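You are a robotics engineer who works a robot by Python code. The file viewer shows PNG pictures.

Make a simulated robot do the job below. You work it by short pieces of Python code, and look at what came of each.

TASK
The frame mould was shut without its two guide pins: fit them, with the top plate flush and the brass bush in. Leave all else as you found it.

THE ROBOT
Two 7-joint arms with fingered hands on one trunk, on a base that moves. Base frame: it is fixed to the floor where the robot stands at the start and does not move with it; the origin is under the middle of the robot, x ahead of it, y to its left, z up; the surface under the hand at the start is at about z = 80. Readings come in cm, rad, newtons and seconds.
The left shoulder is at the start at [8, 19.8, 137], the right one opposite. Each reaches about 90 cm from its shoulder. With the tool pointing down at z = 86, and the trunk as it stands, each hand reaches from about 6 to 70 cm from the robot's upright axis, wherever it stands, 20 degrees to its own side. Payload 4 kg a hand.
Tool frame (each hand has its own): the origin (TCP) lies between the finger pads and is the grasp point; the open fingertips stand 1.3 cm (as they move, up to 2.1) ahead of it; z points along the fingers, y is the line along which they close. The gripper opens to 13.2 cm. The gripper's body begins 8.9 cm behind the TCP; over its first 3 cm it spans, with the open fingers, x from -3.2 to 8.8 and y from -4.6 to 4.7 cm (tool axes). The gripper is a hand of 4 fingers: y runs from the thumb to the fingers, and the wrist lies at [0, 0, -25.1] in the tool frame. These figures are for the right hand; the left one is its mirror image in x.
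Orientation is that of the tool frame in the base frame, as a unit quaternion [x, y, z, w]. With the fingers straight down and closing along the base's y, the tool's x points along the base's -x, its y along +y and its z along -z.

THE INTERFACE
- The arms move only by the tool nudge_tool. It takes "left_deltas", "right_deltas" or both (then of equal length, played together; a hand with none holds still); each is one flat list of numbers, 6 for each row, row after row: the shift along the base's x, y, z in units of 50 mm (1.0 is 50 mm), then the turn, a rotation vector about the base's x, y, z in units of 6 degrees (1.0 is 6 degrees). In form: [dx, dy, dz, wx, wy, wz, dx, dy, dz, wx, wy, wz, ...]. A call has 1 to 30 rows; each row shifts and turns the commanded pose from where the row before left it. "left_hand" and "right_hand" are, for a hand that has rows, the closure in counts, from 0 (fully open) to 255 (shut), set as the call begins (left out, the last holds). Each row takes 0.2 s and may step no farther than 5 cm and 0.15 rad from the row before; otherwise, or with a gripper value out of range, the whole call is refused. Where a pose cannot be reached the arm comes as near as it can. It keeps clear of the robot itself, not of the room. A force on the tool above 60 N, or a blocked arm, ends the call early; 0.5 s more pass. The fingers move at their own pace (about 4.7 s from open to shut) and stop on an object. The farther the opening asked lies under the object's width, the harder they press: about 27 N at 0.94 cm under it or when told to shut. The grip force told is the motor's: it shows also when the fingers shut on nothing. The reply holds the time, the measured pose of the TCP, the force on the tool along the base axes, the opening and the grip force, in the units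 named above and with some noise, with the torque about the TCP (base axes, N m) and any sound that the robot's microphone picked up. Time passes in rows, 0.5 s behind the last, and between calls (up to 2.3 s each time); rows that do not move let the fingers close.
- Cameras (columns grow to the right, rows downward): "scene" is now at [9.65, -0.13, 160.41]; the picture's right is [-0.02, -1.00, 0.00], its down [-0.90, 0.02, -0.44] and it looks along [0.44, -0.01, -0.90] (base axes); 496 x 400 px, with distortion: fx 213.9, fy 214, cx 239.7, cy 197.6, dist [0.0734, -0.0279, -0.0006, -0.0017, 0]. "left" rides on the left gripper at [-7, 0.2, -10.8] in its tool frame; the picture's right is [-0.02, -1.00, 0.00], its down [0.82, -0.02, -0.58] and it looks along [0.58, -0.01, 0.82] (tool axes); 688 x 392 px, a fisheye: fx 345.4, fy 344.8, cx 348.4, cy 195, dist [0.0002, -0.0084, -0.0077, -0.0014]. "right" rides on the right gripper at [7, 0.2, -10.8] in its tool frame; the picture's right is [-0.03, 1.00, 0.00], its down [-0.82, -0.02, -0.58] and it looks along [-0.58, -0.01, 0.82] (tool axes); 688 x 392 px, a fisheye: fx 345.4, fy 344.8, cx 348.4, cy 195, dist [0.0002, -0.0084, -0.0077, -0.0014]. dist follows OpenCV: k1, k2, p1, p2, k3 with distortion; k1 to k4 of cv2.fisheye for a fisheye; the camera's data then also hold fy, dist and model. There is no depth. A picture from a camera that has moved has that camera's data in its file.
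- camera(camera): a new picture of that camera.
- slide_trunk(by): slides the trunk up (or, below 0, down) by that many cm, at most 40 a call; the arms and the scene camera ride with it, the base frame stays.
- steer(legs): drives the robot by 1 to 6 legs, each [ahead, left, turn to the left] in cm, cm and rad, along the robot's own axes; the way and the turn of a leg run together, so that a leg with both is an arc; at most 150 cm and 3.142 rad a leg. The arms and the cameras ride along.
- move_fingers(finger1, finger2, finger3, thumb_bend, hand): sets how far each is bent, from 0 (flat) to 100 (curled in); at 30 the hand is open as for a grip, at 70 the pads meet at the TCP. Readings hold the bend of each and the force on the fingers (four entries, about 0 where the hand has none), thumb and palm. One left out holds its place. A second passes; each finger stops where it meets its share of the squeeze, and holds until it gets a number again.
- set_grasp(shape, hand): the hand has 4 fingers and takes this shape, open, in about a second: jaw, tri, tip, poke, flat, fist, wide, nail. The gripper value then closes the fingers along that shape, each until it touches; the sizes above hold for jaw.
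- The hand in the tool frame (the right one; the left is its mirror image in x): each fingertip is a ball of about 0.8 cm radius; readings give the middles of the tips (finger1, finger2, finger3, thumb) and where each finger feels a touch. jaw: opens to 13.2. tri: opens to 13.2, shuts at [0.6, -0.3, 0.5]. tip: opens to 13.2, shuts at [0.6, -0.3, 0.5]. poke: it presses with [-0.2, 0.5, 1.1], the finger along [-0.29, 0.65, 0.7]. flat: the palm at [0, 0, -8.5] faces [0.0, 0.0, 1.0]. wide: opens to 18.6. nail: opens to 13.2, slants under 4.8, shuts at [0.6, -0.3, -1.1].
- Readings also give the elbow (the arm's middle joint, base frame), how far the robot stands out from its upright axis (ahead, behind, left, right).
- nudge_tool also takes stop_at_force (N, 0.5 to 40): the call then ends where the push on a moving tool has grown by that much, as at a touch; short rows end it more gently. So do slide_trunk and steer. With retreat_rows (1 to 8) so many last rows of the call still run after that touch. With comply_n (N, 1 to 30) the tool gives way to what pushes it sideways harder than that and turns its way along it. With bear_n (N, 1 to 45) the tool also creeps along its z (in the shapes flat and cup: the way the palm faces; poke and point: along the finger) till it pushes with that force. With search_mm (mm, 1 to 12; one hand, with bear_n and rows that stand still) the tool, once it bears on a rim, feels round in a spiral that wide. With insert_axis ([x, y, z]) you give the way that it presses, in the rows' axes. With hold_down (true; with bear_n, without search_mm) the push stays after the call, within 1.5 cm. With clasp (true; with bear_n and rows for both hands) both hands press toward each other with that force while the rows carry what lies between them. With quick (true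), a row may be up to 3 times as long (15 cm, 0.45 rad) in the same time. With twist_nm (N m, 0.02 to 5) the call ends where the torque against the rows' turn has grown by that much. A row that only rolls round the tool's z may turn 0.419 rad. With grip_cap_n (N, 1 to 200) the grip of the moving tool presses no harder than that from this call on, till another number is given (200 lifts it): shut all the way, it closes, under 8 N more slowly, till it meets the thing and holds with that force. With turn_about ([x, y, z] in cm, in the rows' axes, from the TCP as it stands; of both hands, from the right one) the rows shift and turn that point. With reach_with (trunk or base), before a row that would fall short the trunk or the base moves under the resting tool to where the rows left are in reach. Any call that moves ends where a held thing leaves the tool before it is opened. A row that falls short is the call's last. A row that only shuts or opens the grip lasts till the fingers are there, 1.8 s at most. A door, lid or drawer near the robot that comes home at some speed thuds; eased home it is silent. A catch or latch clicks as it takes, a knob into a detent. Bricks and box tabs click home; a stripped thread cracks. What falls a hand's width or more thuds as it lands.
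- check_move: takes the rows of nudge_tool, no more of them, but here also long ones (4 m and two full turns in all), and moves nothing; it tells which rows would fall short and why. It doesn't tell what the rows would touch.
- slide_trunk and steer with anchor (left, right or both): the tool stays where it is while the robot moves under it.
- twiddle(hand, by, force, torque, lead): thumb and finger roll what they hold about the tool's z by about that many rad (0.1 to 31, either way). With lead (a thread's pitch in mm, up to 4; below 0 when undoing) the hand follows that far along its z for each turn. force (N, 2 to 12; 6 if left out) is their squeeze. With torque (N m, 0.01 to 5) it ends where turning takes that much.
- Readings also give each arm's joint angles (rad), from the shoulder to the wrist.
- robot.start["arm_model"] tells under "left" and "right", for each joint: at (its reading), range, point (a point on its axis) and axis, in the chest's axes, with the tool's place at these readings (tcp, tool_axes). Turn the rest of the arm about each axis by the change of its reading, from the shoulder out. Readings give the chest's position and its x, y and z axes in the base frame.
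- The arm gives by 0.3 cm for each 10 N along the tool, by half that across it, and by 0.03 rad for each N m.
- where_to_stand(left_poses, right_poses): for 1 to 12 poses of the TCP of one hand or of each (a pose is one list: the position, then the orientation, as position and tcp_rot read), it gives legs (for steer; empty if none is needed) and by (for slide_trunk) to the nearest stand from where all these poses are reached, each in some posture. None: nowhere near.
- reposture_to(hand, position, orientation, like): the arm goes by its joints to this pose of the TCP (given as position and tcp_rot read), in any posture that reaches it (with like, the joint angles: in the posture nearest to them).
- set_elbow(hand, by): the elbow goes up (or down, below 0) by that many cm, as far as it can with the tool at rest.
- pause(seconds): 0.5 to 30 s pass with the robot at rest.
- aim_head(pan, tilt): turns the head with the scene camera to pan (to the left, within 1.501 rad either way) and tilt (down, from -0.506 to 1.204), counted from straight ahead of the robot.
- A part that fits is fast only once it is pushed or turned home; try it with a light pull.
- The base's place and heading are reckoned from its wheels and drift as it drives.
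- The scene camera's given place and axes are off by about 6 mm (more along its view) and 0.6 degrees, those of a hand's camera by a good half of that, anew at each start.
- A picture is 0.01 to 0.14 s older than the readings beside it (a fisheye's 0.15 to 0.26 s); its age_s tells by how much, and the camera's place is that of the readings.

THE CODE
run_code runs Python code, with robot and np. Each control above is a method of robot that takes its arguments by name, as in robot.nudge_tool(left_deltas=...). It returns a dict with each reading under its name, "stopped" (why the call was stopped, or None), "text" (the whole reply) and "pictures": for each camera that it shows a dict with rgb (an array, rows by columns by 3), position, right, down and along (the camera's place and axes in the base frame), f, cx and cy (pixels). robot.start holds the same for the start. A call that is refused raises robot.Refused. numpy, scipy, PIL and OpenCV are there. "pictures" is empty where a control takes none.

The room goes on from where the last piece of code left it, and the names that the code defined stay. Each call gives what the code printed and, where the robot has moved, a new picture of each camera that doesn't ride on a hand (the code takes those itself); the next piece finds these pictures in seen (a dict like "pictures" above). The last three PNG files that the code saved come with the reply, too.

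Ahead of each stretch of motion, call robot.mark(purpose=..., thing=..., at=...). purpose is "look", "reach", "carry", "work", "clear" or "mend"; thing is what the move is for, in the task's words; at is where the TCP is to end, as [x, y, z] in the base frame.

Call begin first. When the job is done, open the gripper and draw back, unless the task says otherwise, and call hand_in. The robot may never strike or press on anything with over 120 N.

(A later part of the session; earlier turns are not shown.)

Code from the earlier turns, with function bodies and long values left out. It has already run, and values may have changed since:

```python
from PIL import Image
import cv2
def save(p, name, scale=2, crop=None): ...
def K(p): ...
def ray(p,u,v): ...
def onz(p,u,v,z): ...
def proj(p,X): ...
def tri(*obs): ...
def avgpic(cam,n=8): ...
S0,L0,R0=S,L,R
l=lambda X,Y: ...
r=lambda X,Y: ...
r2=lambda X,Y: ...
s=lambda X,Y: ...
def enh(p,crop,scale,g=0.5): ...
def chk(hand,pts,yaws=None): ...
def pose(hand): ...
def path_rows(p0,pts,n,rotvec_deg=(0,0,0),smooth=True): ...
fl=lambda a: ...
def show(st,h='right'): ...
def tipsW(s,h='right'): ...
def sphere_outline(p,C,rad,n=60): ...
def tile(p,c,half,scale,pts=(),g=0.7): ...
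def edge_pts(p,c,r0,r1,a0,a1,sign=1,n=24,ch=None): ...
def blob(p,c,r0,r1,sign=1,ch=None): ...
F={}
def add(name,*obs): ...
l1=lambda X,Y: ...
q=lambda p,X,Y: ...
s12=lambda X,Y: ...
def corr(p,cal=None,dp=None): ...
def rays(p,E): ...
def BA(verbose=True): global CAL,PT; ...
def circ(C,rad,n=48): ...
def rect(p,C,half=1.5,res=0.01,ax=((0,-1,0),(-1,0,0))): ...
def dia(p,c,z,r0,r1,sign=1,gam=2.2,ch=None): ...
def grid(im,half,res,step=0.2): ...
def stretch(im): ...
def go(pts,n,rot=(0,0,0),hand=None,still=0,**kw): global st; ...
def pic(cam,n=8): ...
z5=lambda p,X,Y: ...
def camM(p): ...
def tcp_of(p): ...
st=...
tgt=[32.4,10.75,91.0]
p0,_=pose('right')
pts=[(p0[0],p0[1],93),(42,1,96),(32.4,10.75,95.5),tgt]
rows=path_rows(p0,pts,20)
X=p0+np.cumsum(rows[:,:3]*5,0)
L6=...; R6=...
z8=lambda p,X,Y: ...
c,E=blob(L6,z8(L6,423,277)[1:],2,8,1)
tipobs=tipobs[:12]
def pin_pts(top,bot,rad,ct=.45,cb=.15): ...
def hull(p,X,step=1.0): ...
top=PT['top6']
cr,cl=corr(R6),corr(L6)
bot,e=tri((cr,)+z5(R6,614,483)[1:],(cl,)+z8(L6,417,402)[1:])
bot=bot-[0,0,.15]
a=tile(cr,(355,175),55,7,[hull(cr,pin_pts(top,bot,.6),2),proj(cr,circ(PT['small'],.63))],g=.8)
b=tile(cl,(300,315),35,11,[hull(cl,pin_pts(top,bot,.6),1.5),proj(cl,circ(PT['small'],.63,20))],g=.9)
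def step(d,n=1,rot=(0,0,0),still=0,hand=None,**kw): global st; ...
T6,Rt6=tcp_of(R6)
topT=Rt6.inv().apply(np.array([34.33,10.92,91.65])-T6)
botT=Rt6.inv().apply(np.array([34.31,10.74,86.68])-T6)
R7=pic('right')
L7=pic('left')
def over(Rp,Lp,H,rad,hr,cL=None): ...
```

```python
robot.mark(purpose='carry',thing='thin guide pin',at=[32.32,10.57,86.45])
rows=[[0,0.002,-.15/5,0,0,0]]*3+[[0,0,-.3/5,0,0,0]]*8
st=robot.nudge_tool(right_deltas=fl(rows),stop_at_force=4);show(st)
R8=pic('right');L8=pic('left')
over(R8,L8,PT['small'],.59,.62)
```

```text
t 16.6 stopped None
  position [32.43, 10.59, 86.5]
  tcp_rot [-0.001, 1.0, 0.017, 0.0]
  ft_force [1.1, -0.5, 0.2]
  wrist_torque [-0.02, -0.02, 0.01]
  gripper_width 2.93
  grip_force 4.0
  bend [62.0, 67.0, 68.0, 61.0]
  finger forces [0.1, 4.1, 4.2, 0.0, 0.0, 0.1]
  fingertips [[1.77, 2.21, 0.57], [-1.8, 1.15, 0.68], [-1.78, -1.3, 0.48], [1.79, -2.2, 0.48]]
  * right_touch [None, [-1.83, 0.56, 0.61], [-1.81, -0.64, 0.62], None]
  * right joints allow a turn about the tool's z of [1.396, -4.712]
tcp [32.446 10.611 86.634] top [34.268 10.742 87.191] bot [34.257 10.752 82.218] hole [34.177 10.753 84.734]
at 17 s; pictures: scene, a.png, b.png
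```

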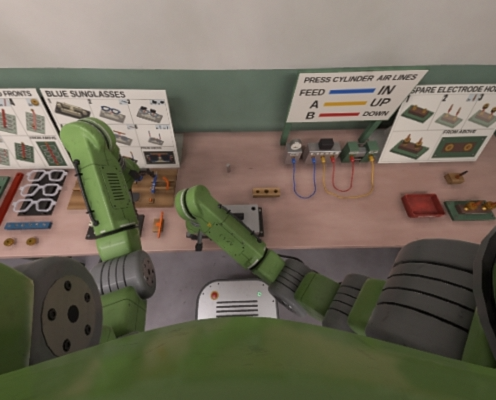

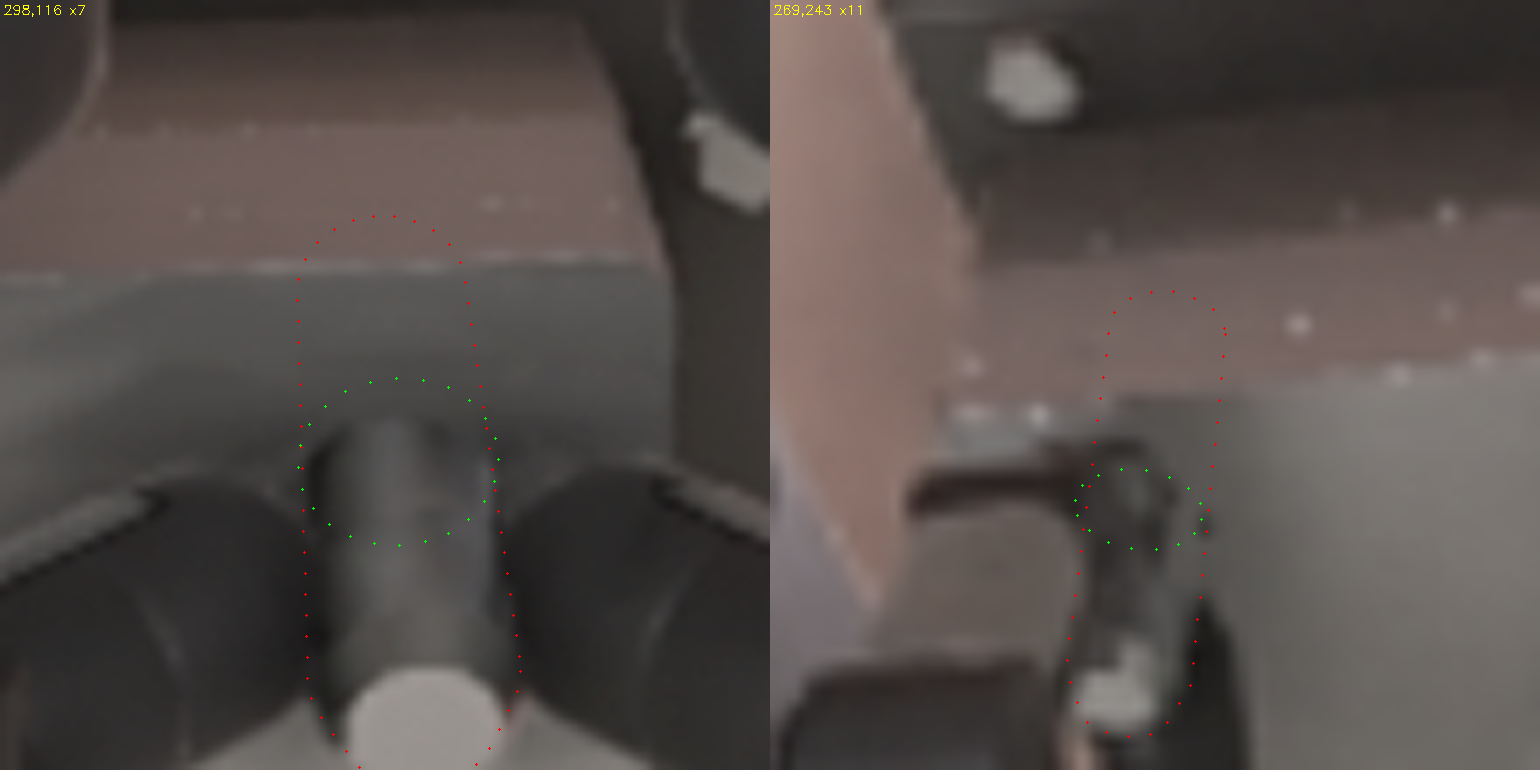

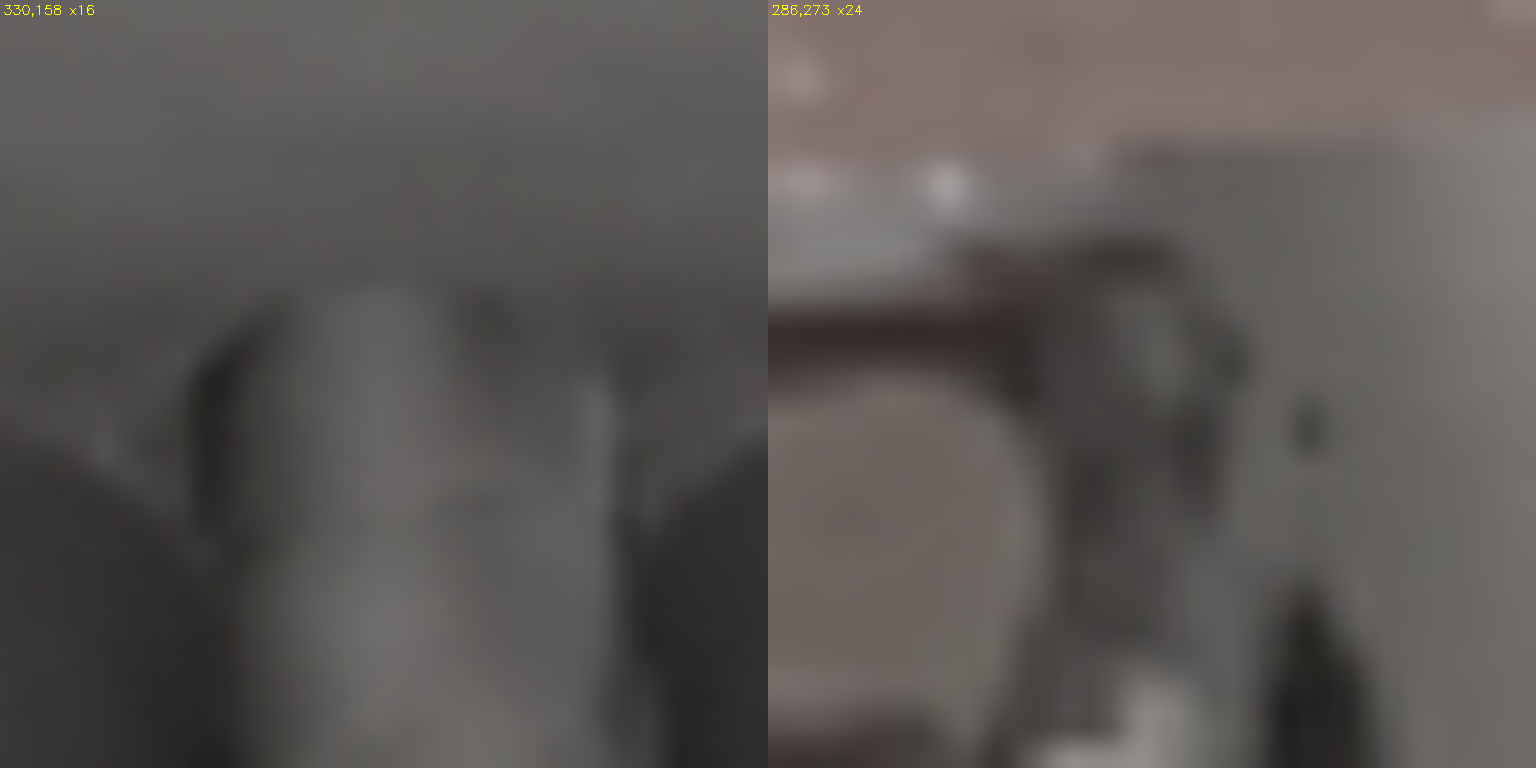

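```python
robot.mark(purpose='clear',thing='thin guide pin',at=[32.4,10.6,86.5])
st=robot.move_fingers(finger2=63,finger3=63,hand='right');show(st);print([x for x in st['text'].split('\n') if 'sound' in x or 'hear' in x])
R9=pic('right');L9=pic('left')
save(R9,'r.png',5,(230,60,470,260));save(L9,'l.png',8,(250,255,390,385))
```

```text
t 17.6 stopped None
  position [32.41, 10.61, 86.51]
  tcp_rot [-0.001, 1.0, 0.017, 0.0]
  ft_force [-0.1, 0.2, -0.1]
  wrist_torque [0.04, -0.04, 0.0]
  gripper_width 2.9
  grip_force 0.1
  bend [62.0, 63.0, 63.0, 61.0]
  finger forces [0.0, 0.1, 0.0, 0.0, 0.0, 0.0]
  fingertips [[1.77, 2.21, 0.57], [-1.77, 1.92, 0.5], [-1.87, -1.95, 0.5], [1.75, -2.35, 0.48]]
  * left_mean force [0.17, 0.03, -0.31]
  * right_mean force [0.15, 0.0, -0.05]
[]
at 18 s; pictures: scene, r.png, l.png
```

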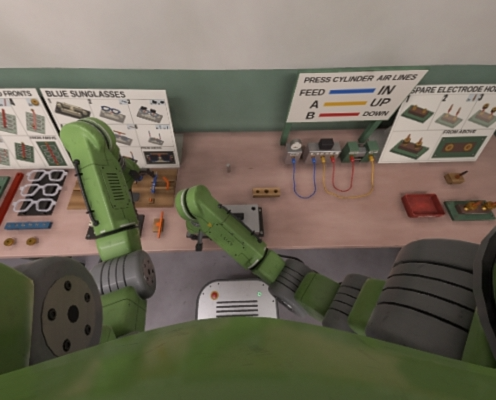

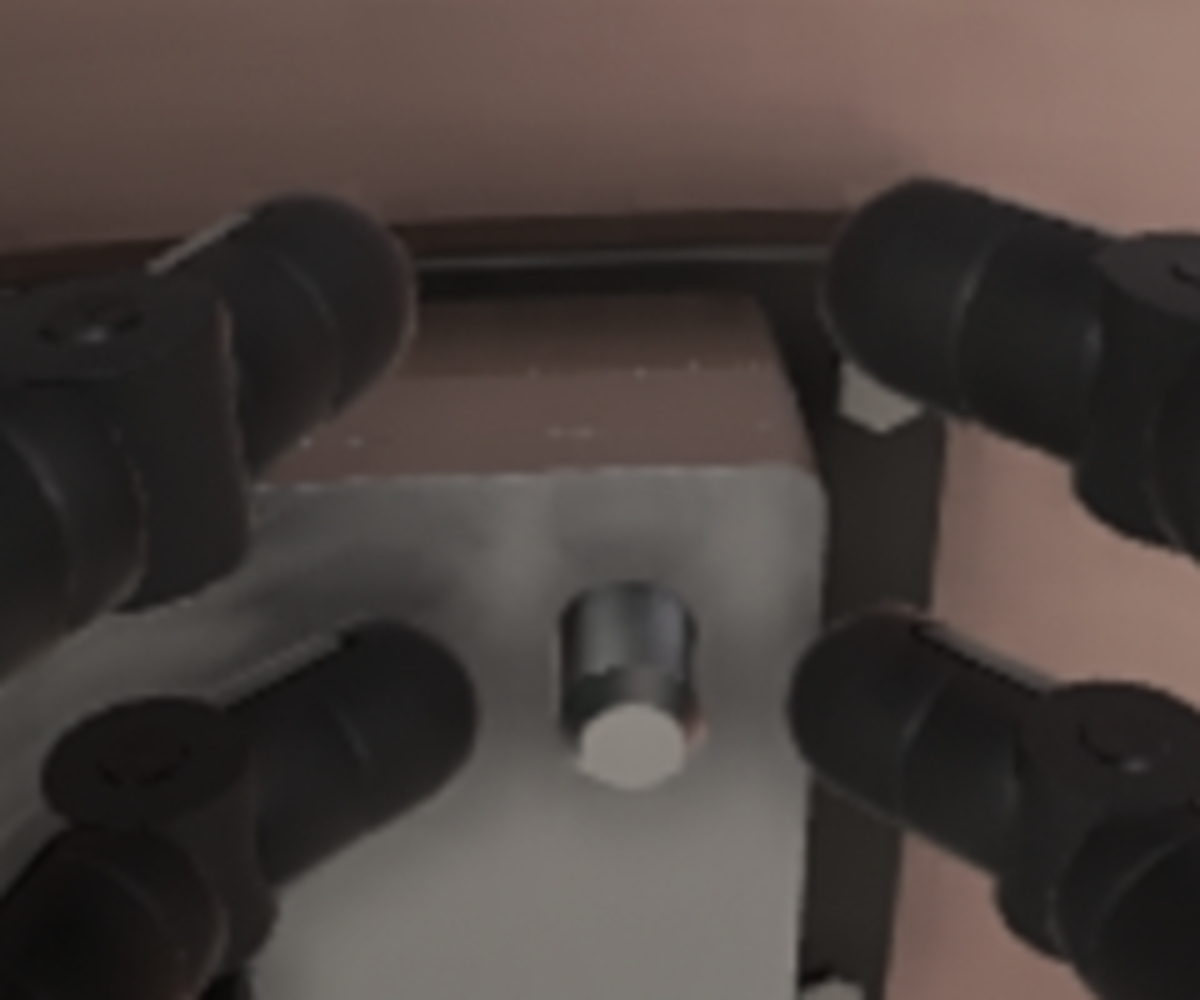

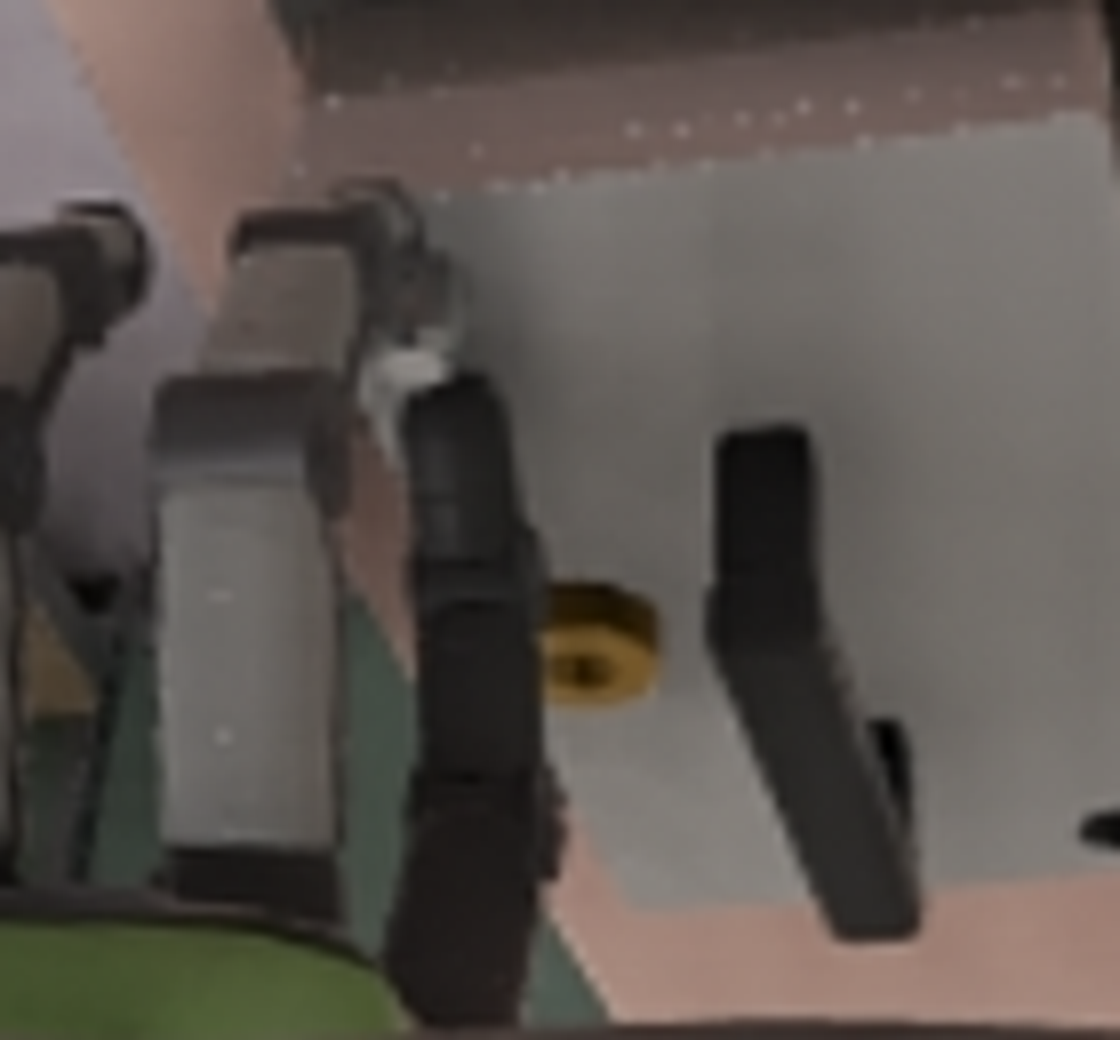

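```python
cr,cl=corr(R9),corr(L9)
def height_at(p,u,v,xy):
    o,d=ray(p,u,v);t=(np.array(xy[:2])-o[:2])@d[:2]/(d[:2]@d[:2]);return o+t*d
c,E=blob(R9,z5(R9,632,746)[1:],6,13,-1,(0,1,0))
print('tri',tri((cr,)+tuple(c),(cl,)+z8(L9,412,370)[1:]),tcp_of(R9)[0])
zt=84.8
rim=onz(cr,*z5(R9,628,581)[1:],zt);H9=rim+[.61,0,0];print('hole',H9)
print('top by right',height_at(cr,*c,H9),'by left',height_at(cl,*z8(L9,412,370)[1:],onz(cl,*F['small'][-1][1],zt)))
e=onz(cr,*z5(R9,620,470)[1:],zt);print('edge',e)
for Y in (433,372,297):print(Y,height_at(cr,*z5(R9,620,Y)[1:],e))
```

```text
tri (array([34.275, 10.783, 86.442]), [0.06, 0.06]) [32.426 10.628 86.644]
hole [34.425 10.806 84.8  ]
top by right [34.428 10.755 86.318] by left [34.217 10.759 86.369]
edge [32.736 10.755 84.8  ]
433 [32.733 10.787 84.141]
372 [32.728 10.846 82.928]
297 [32.718 10.931 81.169]
at 18 s; pictures: none, as the robot has not moved
```

```python
p0,Rt=pose('right');o=Rt.apply([-1.8,-1.9,.5])
pin=np.array([34.3,10.78,86.4]);tgt=pin+[0,0,.8]-o
print(tgt)
robot.mark(purpose='work',thing='thin guide pin',at=fl(tgt-[0,0,.3]))
go([(p0[0],p0[1]+.1,88.3),(tgt[0],tgt[1],88.3)],6)
R10=pic('right',4);save(R10,'a.png',4,(230,60,470,260))
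step((0,0,-1.5),10,stop_at_force=15);print([x for x in st['text'].split('\n') if 'sound' in x or 'hear' in x])
R11=pic('right');L11=pic('left')
save(R11,'r.png',4,(230,60,470,260));save(L11,'l.png',8,(250,255,390,385))
```

```text
[32.496 12.658 87.764]
t 19.3 stopped None
  position [32.33, 12.59, 88.17]
  tcp_rot [-0.001, 1.0, 0.017, 0.0]
  ft_force [0.3, -0.6, -0.3]
  wrist_torque [0.02, -0.01, 0.01]
  gripper_width 2.9
  grip_force 0.0
  bend [62.0, 63.0, 63.0, 61.0]
  finger forces [0.0, 0.0, 0.1, 0.0, 0.0, 0.0]
  fingertips [[1.77, 2.21, 0.57], [-1.77, 1.92, 0.5], [-1.87, -1.95, 0.5], [1.75, -2.35, 0.48]]
  * right joints allow a turn about the tool's z of [1.396, -4.712]
t 21.6 stopped stopped in row 9 (right hand): the force on the tool changed by as much as was asked; the commanded pose now lies on the row's line, as far along as the tool got
  position [32.54, 12.89, 88.06]
  tcp_rot [0.0, 1.0, 0.017, 0.002]
  ft_force [-0.1, 0.9, 5.2]
  wrist_torque [-0.06, -0.08, -0.03]
  gripper_width 2.9
  grip_force 1.9
  bend [62.0, 63.0, 62.0, 61.0]
  finger forces [0.0, 0.0, 4.3, 0.0, 0.0, 0.1]
  fingertips [[1.77, 2.21, 0.57], [-1.77, 1.92, 0.5], [-1.83, -2.08, 0.67], [1.75, -2.35, 0.48]]
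  * right_touch [None, None, [-1.59, -1.89, 1.49], None]
  * right joints allow a turn about the tool's z of [1.396, -4.712]
  * stopped in row 9 (right hand) the force on the tool changed by as much as was asked; the commanded pose now lies on the row's line, as far along as the tool got
[]
at 22 s; pictures: scene, a.png, r.png, l.png
```

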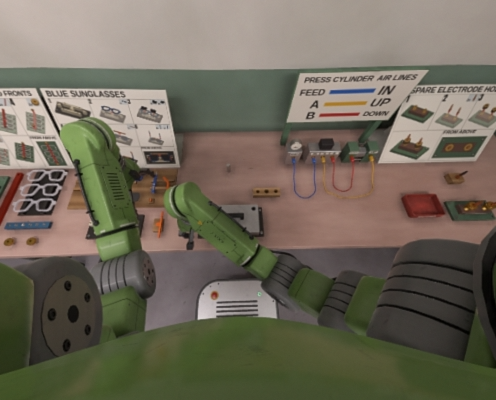

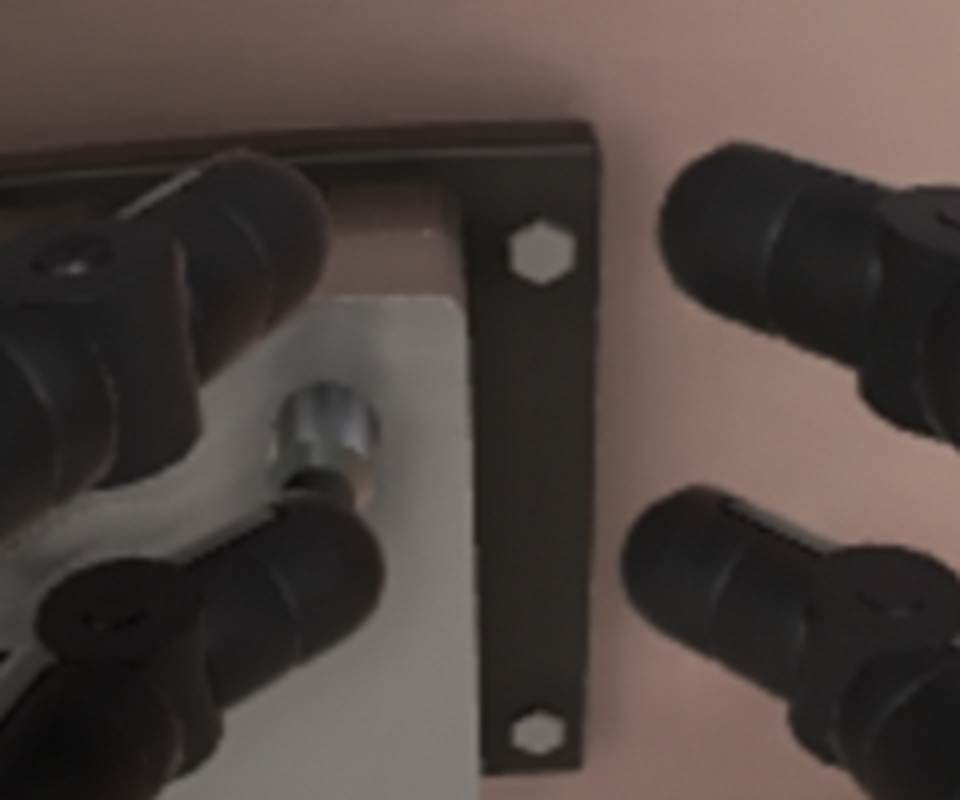

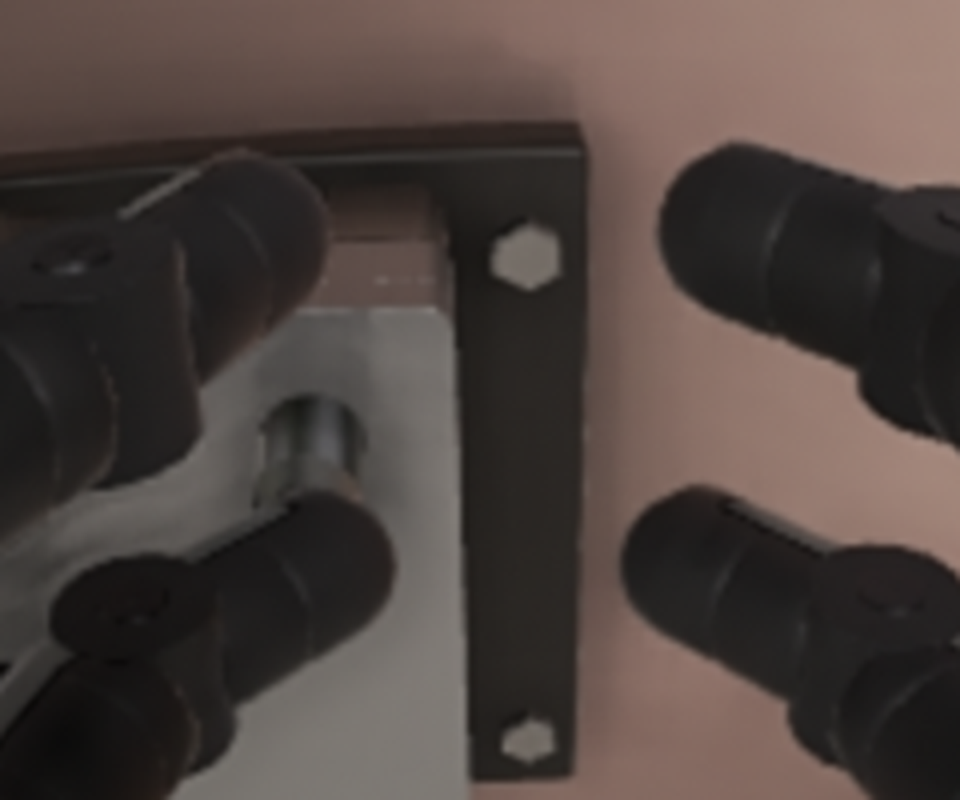

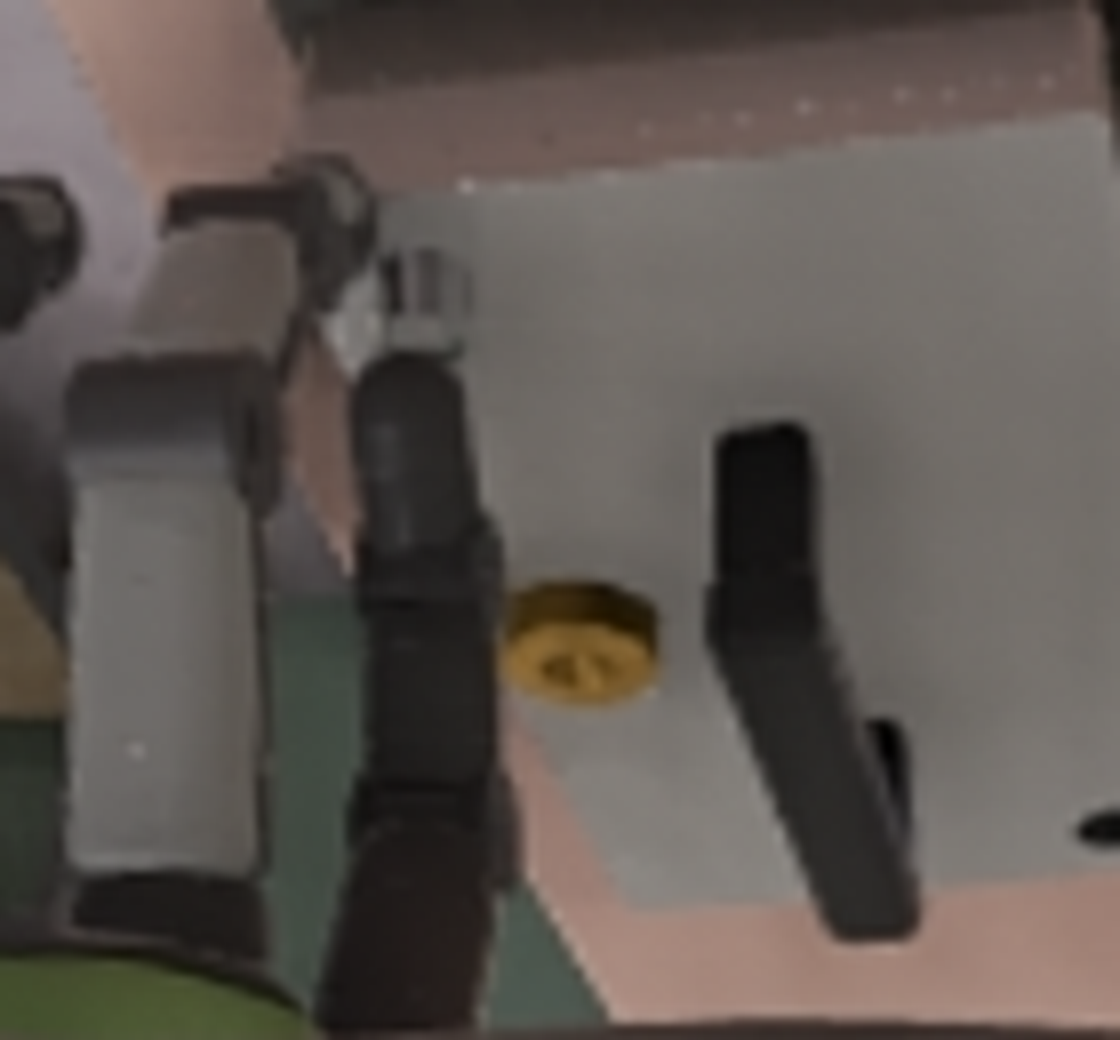

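```python
robot.mark(purpose='work',thing='thin guide pin',at=[32.5,12.8,87.8])
st=robot.nudge_tool(right_deltas=fl([[0,-.1/5,0,0,0,0]]+[[0]*6]*7),bear_n=30);print('\n'.join(x for x in st['text'].split('\n') if not x.startswith('left')))
R12=pic('right');L12=pic('left')
save(R12,'r.png',4,(230,60,470,260));save(L12,'l.png',8,(250,255,390,385))
```

```text
time_s: 23.7
right_position: [32.61, 13.13, 85.91]
right_tcp_rot: [-0.001, 1.0, 0.016, 0.013]
right_ft_force: [0.6, 1.2, 25.5]
right_mean force: [0.38, 1.68, 18.4]
right_wrist_torque: [-0.55, -0.45, 0.01]
right_gripper_width: 2.94
right_grip_force: 13.1
right_shape: fingers
right_bend: [62.0, 63.0, 75.0, 61.0]
right_finger forces: [0.0, 0.1, 26.0, 0.0, 0.1, 0.0]
right_fingertips: [[1.77, 2.21, 0.57], [-1.77, 1.92, 0.5], [-1.82, -0.08, -0.41], [1.83, -2.13, 0.5]]
right_touch: [-, -, [-1.9, -2.1, -0.49], -]
right_joint angles: [-0.927, 0.024, 0.337, 1.487, 2.314, 2.278, 1.67]
right_elbow: [13.85, -11.72, 106.45]
right joints allow a turn about the tool's z of: [1.222, -4.712]
trunk travel left (down, up): [-78.3, 5.7]
robot x, y, heading: [0.03, 0.32, 0.001]
stands out: [51.6, 27.5, 40.4, 29.2]
chest position: [-0.1, 0.0, 137.28]
chest axes: [[1.0, -0.0002, 0.0003], [0.0002, 1.0, -0.0003], [-0.0003, 0.0003, 1.0]]
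head pan, tilt: [-0.023, 1.119]
at 24 s; pictures: scene, r.png, l.png
```

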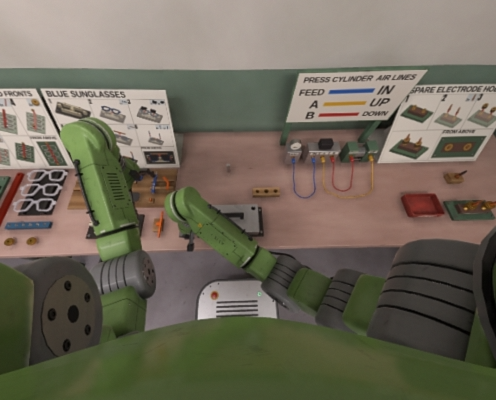

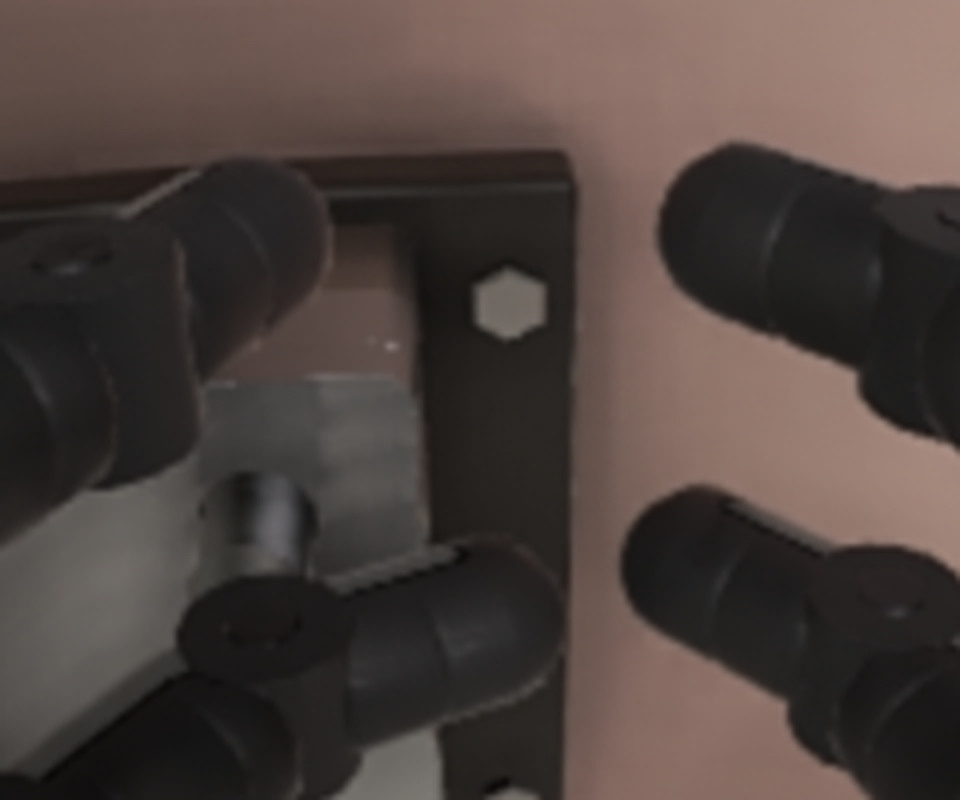

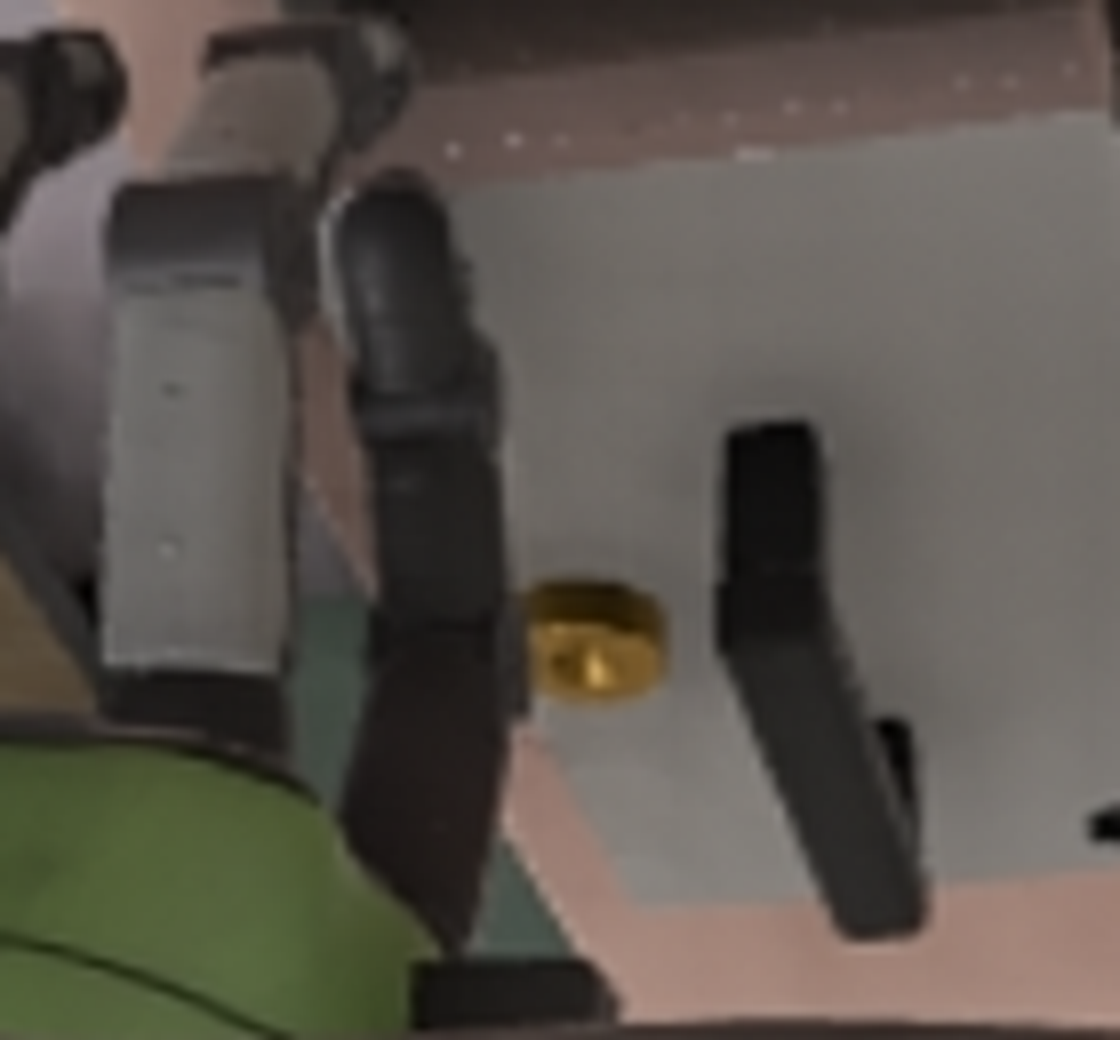

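```python
robot.mark(purpose='clear',thing='thin guide pin',at=[32.5,10.8,89.3])
p0,_=pose('right')
go([(p0[0]-.1,p0[1]-.3,89.0),(32.5,10.8,89.4)],8,(-2,0,0))
R13=pic('right');L13=pic('left')
save(R13,'r.png',5,(230,60,470,260));save(L13,'l.png',8,(250,255,390,385));print(tcp_of(R13)[0])
```

```text
t 25.7 stopped None
  position [32.08, 10.38, 88.22]
  tcp_rot [0.0, 1.0, 0.0, 0.0]
  ft_force [1.2, 0.7, 0.4]
  wrist_torque [0.02, 0.02, 0.0]
  gripper_width 2.94
  grip_force 0.2
  bend [62.0, 63.0, 72.0, 61.0]
  finger forces [0.0, 0.0, 0.0, 0.1, 0.0, 0.0]
  fingertips [[1.77, 2.21, 0.57], [-1.77, 1.92, 0.5], [-1.73, -0.55, -0.16], [1.83, -2.13, 0.5]]
  * right joints allow a turn about the tool's z of [1.571, -4.712]
[32.254 10.271 88.189]
at 26 s; pictures: scene, r.png, l.png
```

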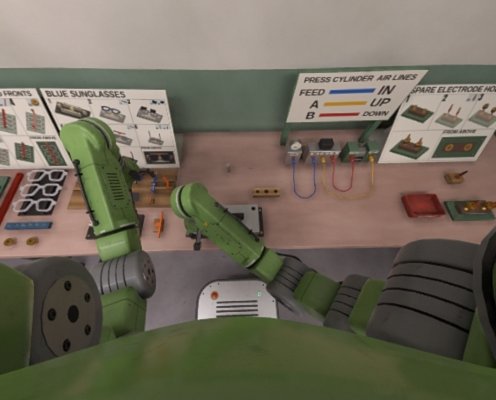

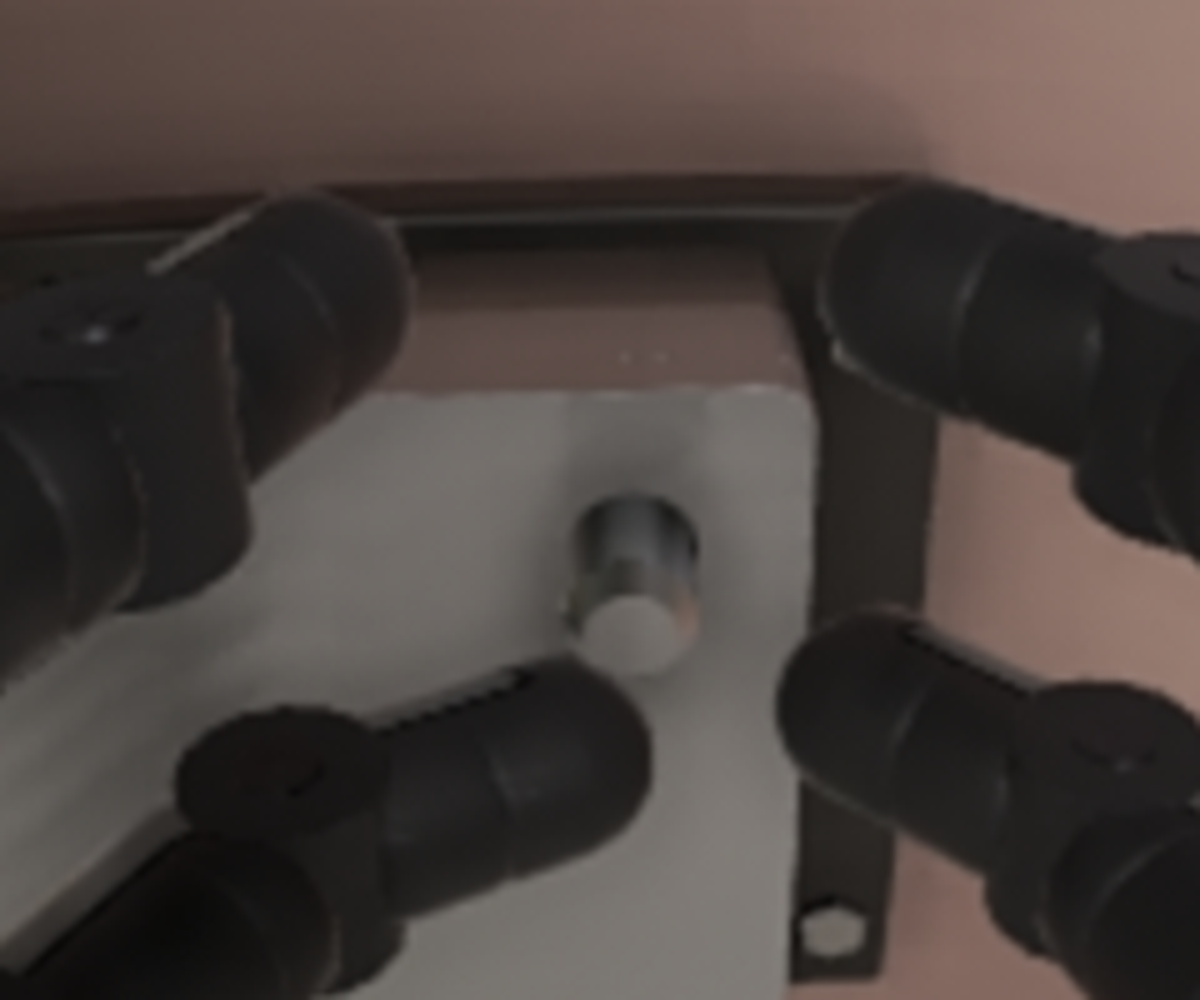

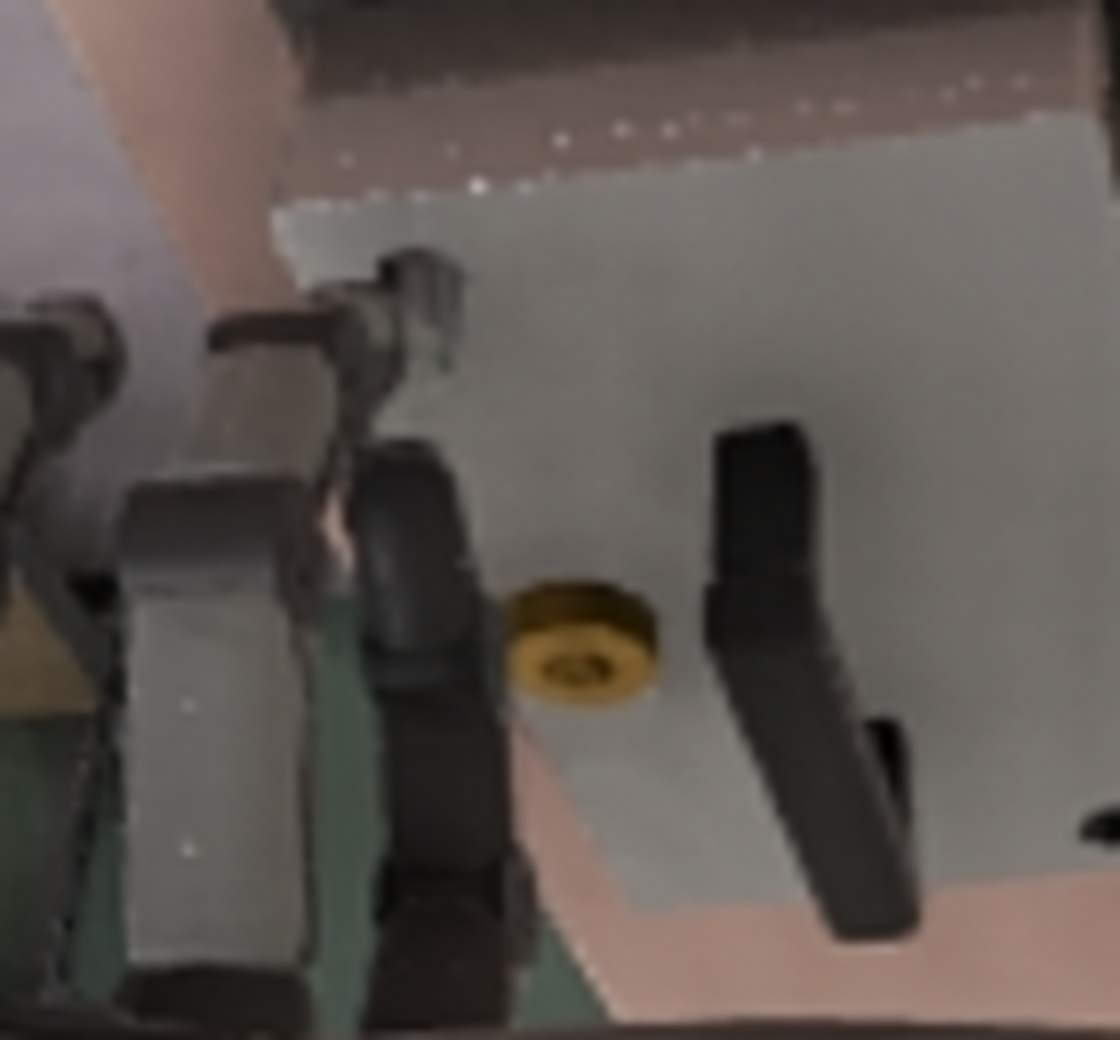

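```python
cr=corr(R13)
c,E=blob(R13,z5(R13,632,635)[1:],6,11,-1,(0,1,0));print(c,z5(R13,632,635)[1:])
rim=onz(cr,*z5(R13,636,494)[1:],84.8);H=rim+[.61,0,0];print('hole',H,'top',height_at(cr,*z5(R13,632,635)[1:],H),height_at(cr,*z5(R13,632,596)[1:],H-[.425,0,0]))
print('before',height_at(corr(R9),*z5(R9,632,703)[1:],H9-[.425,0,0]))
e=onz(cr,*z5(R13,620,391)[1:],84.8);print('edge',e)
for Y in (308,243):print(Y,height_at(cr,*z5(R13,620,Y)[1:],e))
Image.fromarray(np.hstack([tile(R9,(356,180),48,8,g=.7),tile(R13,(356,165),48,8,g=.7)])).save('a.png')
save(R13,'r.png',2)
S13=pic('scene',16);cs=corr(S13)
Image.fromarray(tile(S13,(228,167),12,32,g=.9)).save('s.png')
print(onz(corr(S0),*s12(461,178)[1:],85.0),onz(corr(S0),*s12(463,250)[1:],80))
```

```text
[355.499 187.514] (355.9, 186.5)
hole [34.27 10.48 84.8 ] top [34.271 10.41  86.237] [33.846 10.414 86.265]
before [34.003 10.757 86.305]
edge [32.593 10.35  84.8  ]
308 [32.592 10.374 82.894]
243 [32.592 10.397 81.074]
[61.584  2.499 85.   ] [61.862  2.637 80.   ]
at 26 s; pictures: a.png, r.png, s.png
```

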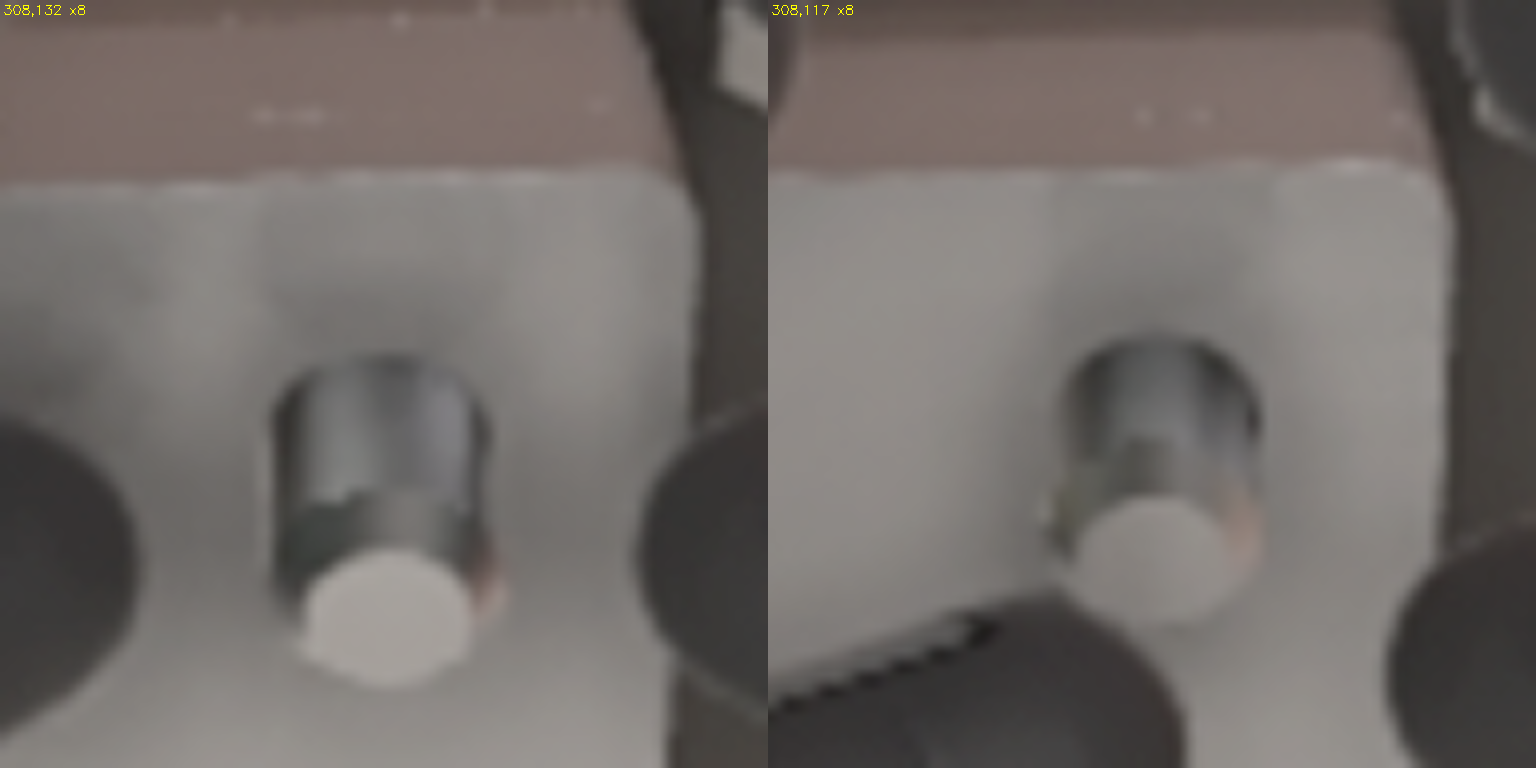

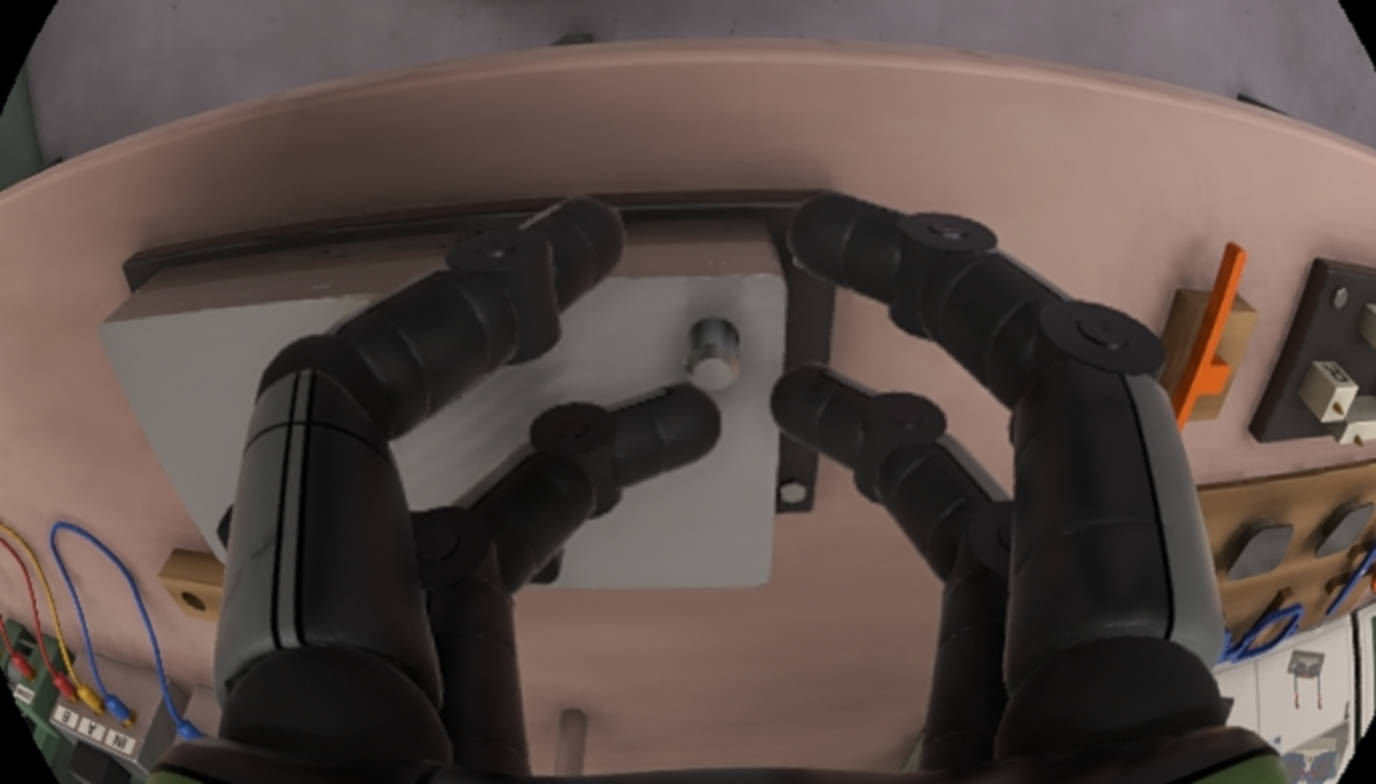

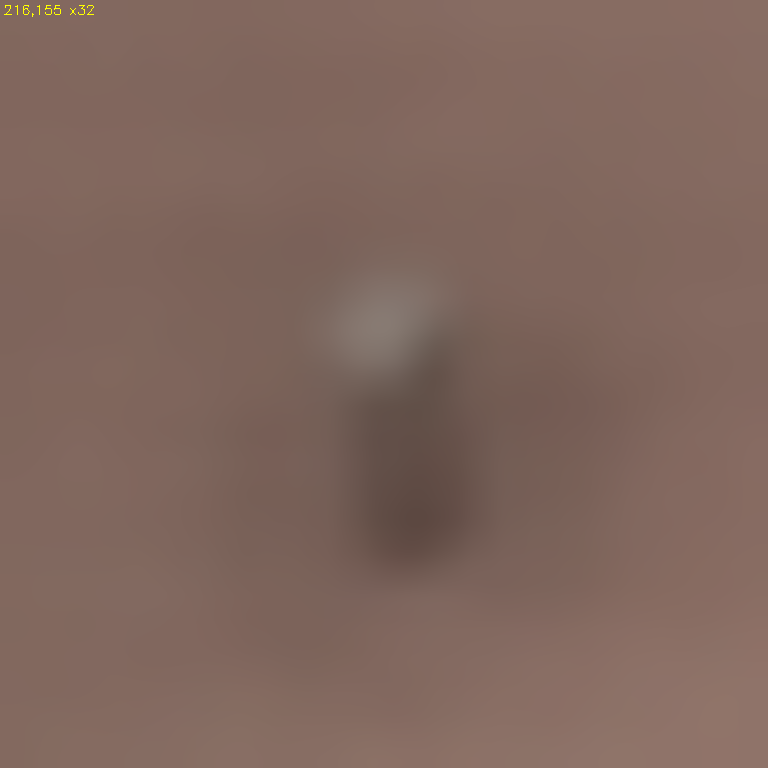

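```python
robot.mark(purpose='reach',thing='thin guide pin',at=[32.42,10.4,86.3])
st=robot.move_fingers(finger3=63,hand='right')
step((.18,.1,-1.88),5,stop_at_force=5,grip_cap_n=24)
R14=pic('right');save(R14,'r.png',4,(230,60,470,260));T,Rt=tcp_of(R14);print(T)
```

```text
t 28.6 stopped None
  position [32.49, 10.46, 86.36]
  tcp_rot [0.0, 1.0, -0.001, 0.001]
  ft_force [-0.4, -0.2, 3.7]
  wrist_torque [-0.1, -0.06, 0.02]
  gripper_width 2.93
  grip_force 1.9
  bend [62.0, 63.0, 64.0, 61.0]
  finger forces [0.1, 0.4, 3.6, 0.0, 0.1, 0.0]
  fingertips [[1.77, 2.21, 0.57], [-1.83, 2.0, 0.54], [-1.79, -1.84, 0.49], [1.8, -2.33, 0.46]]
  * right_touch [None, [-2.1, 1.89, 1.4], [-1.84, -1.81, 1.34], None]
  * right joints allow a turn about the tool's z of [1.396, -4.712]
[32.435 10.382 86.29 ]
at 29 s; pictures: scene, r.png
```

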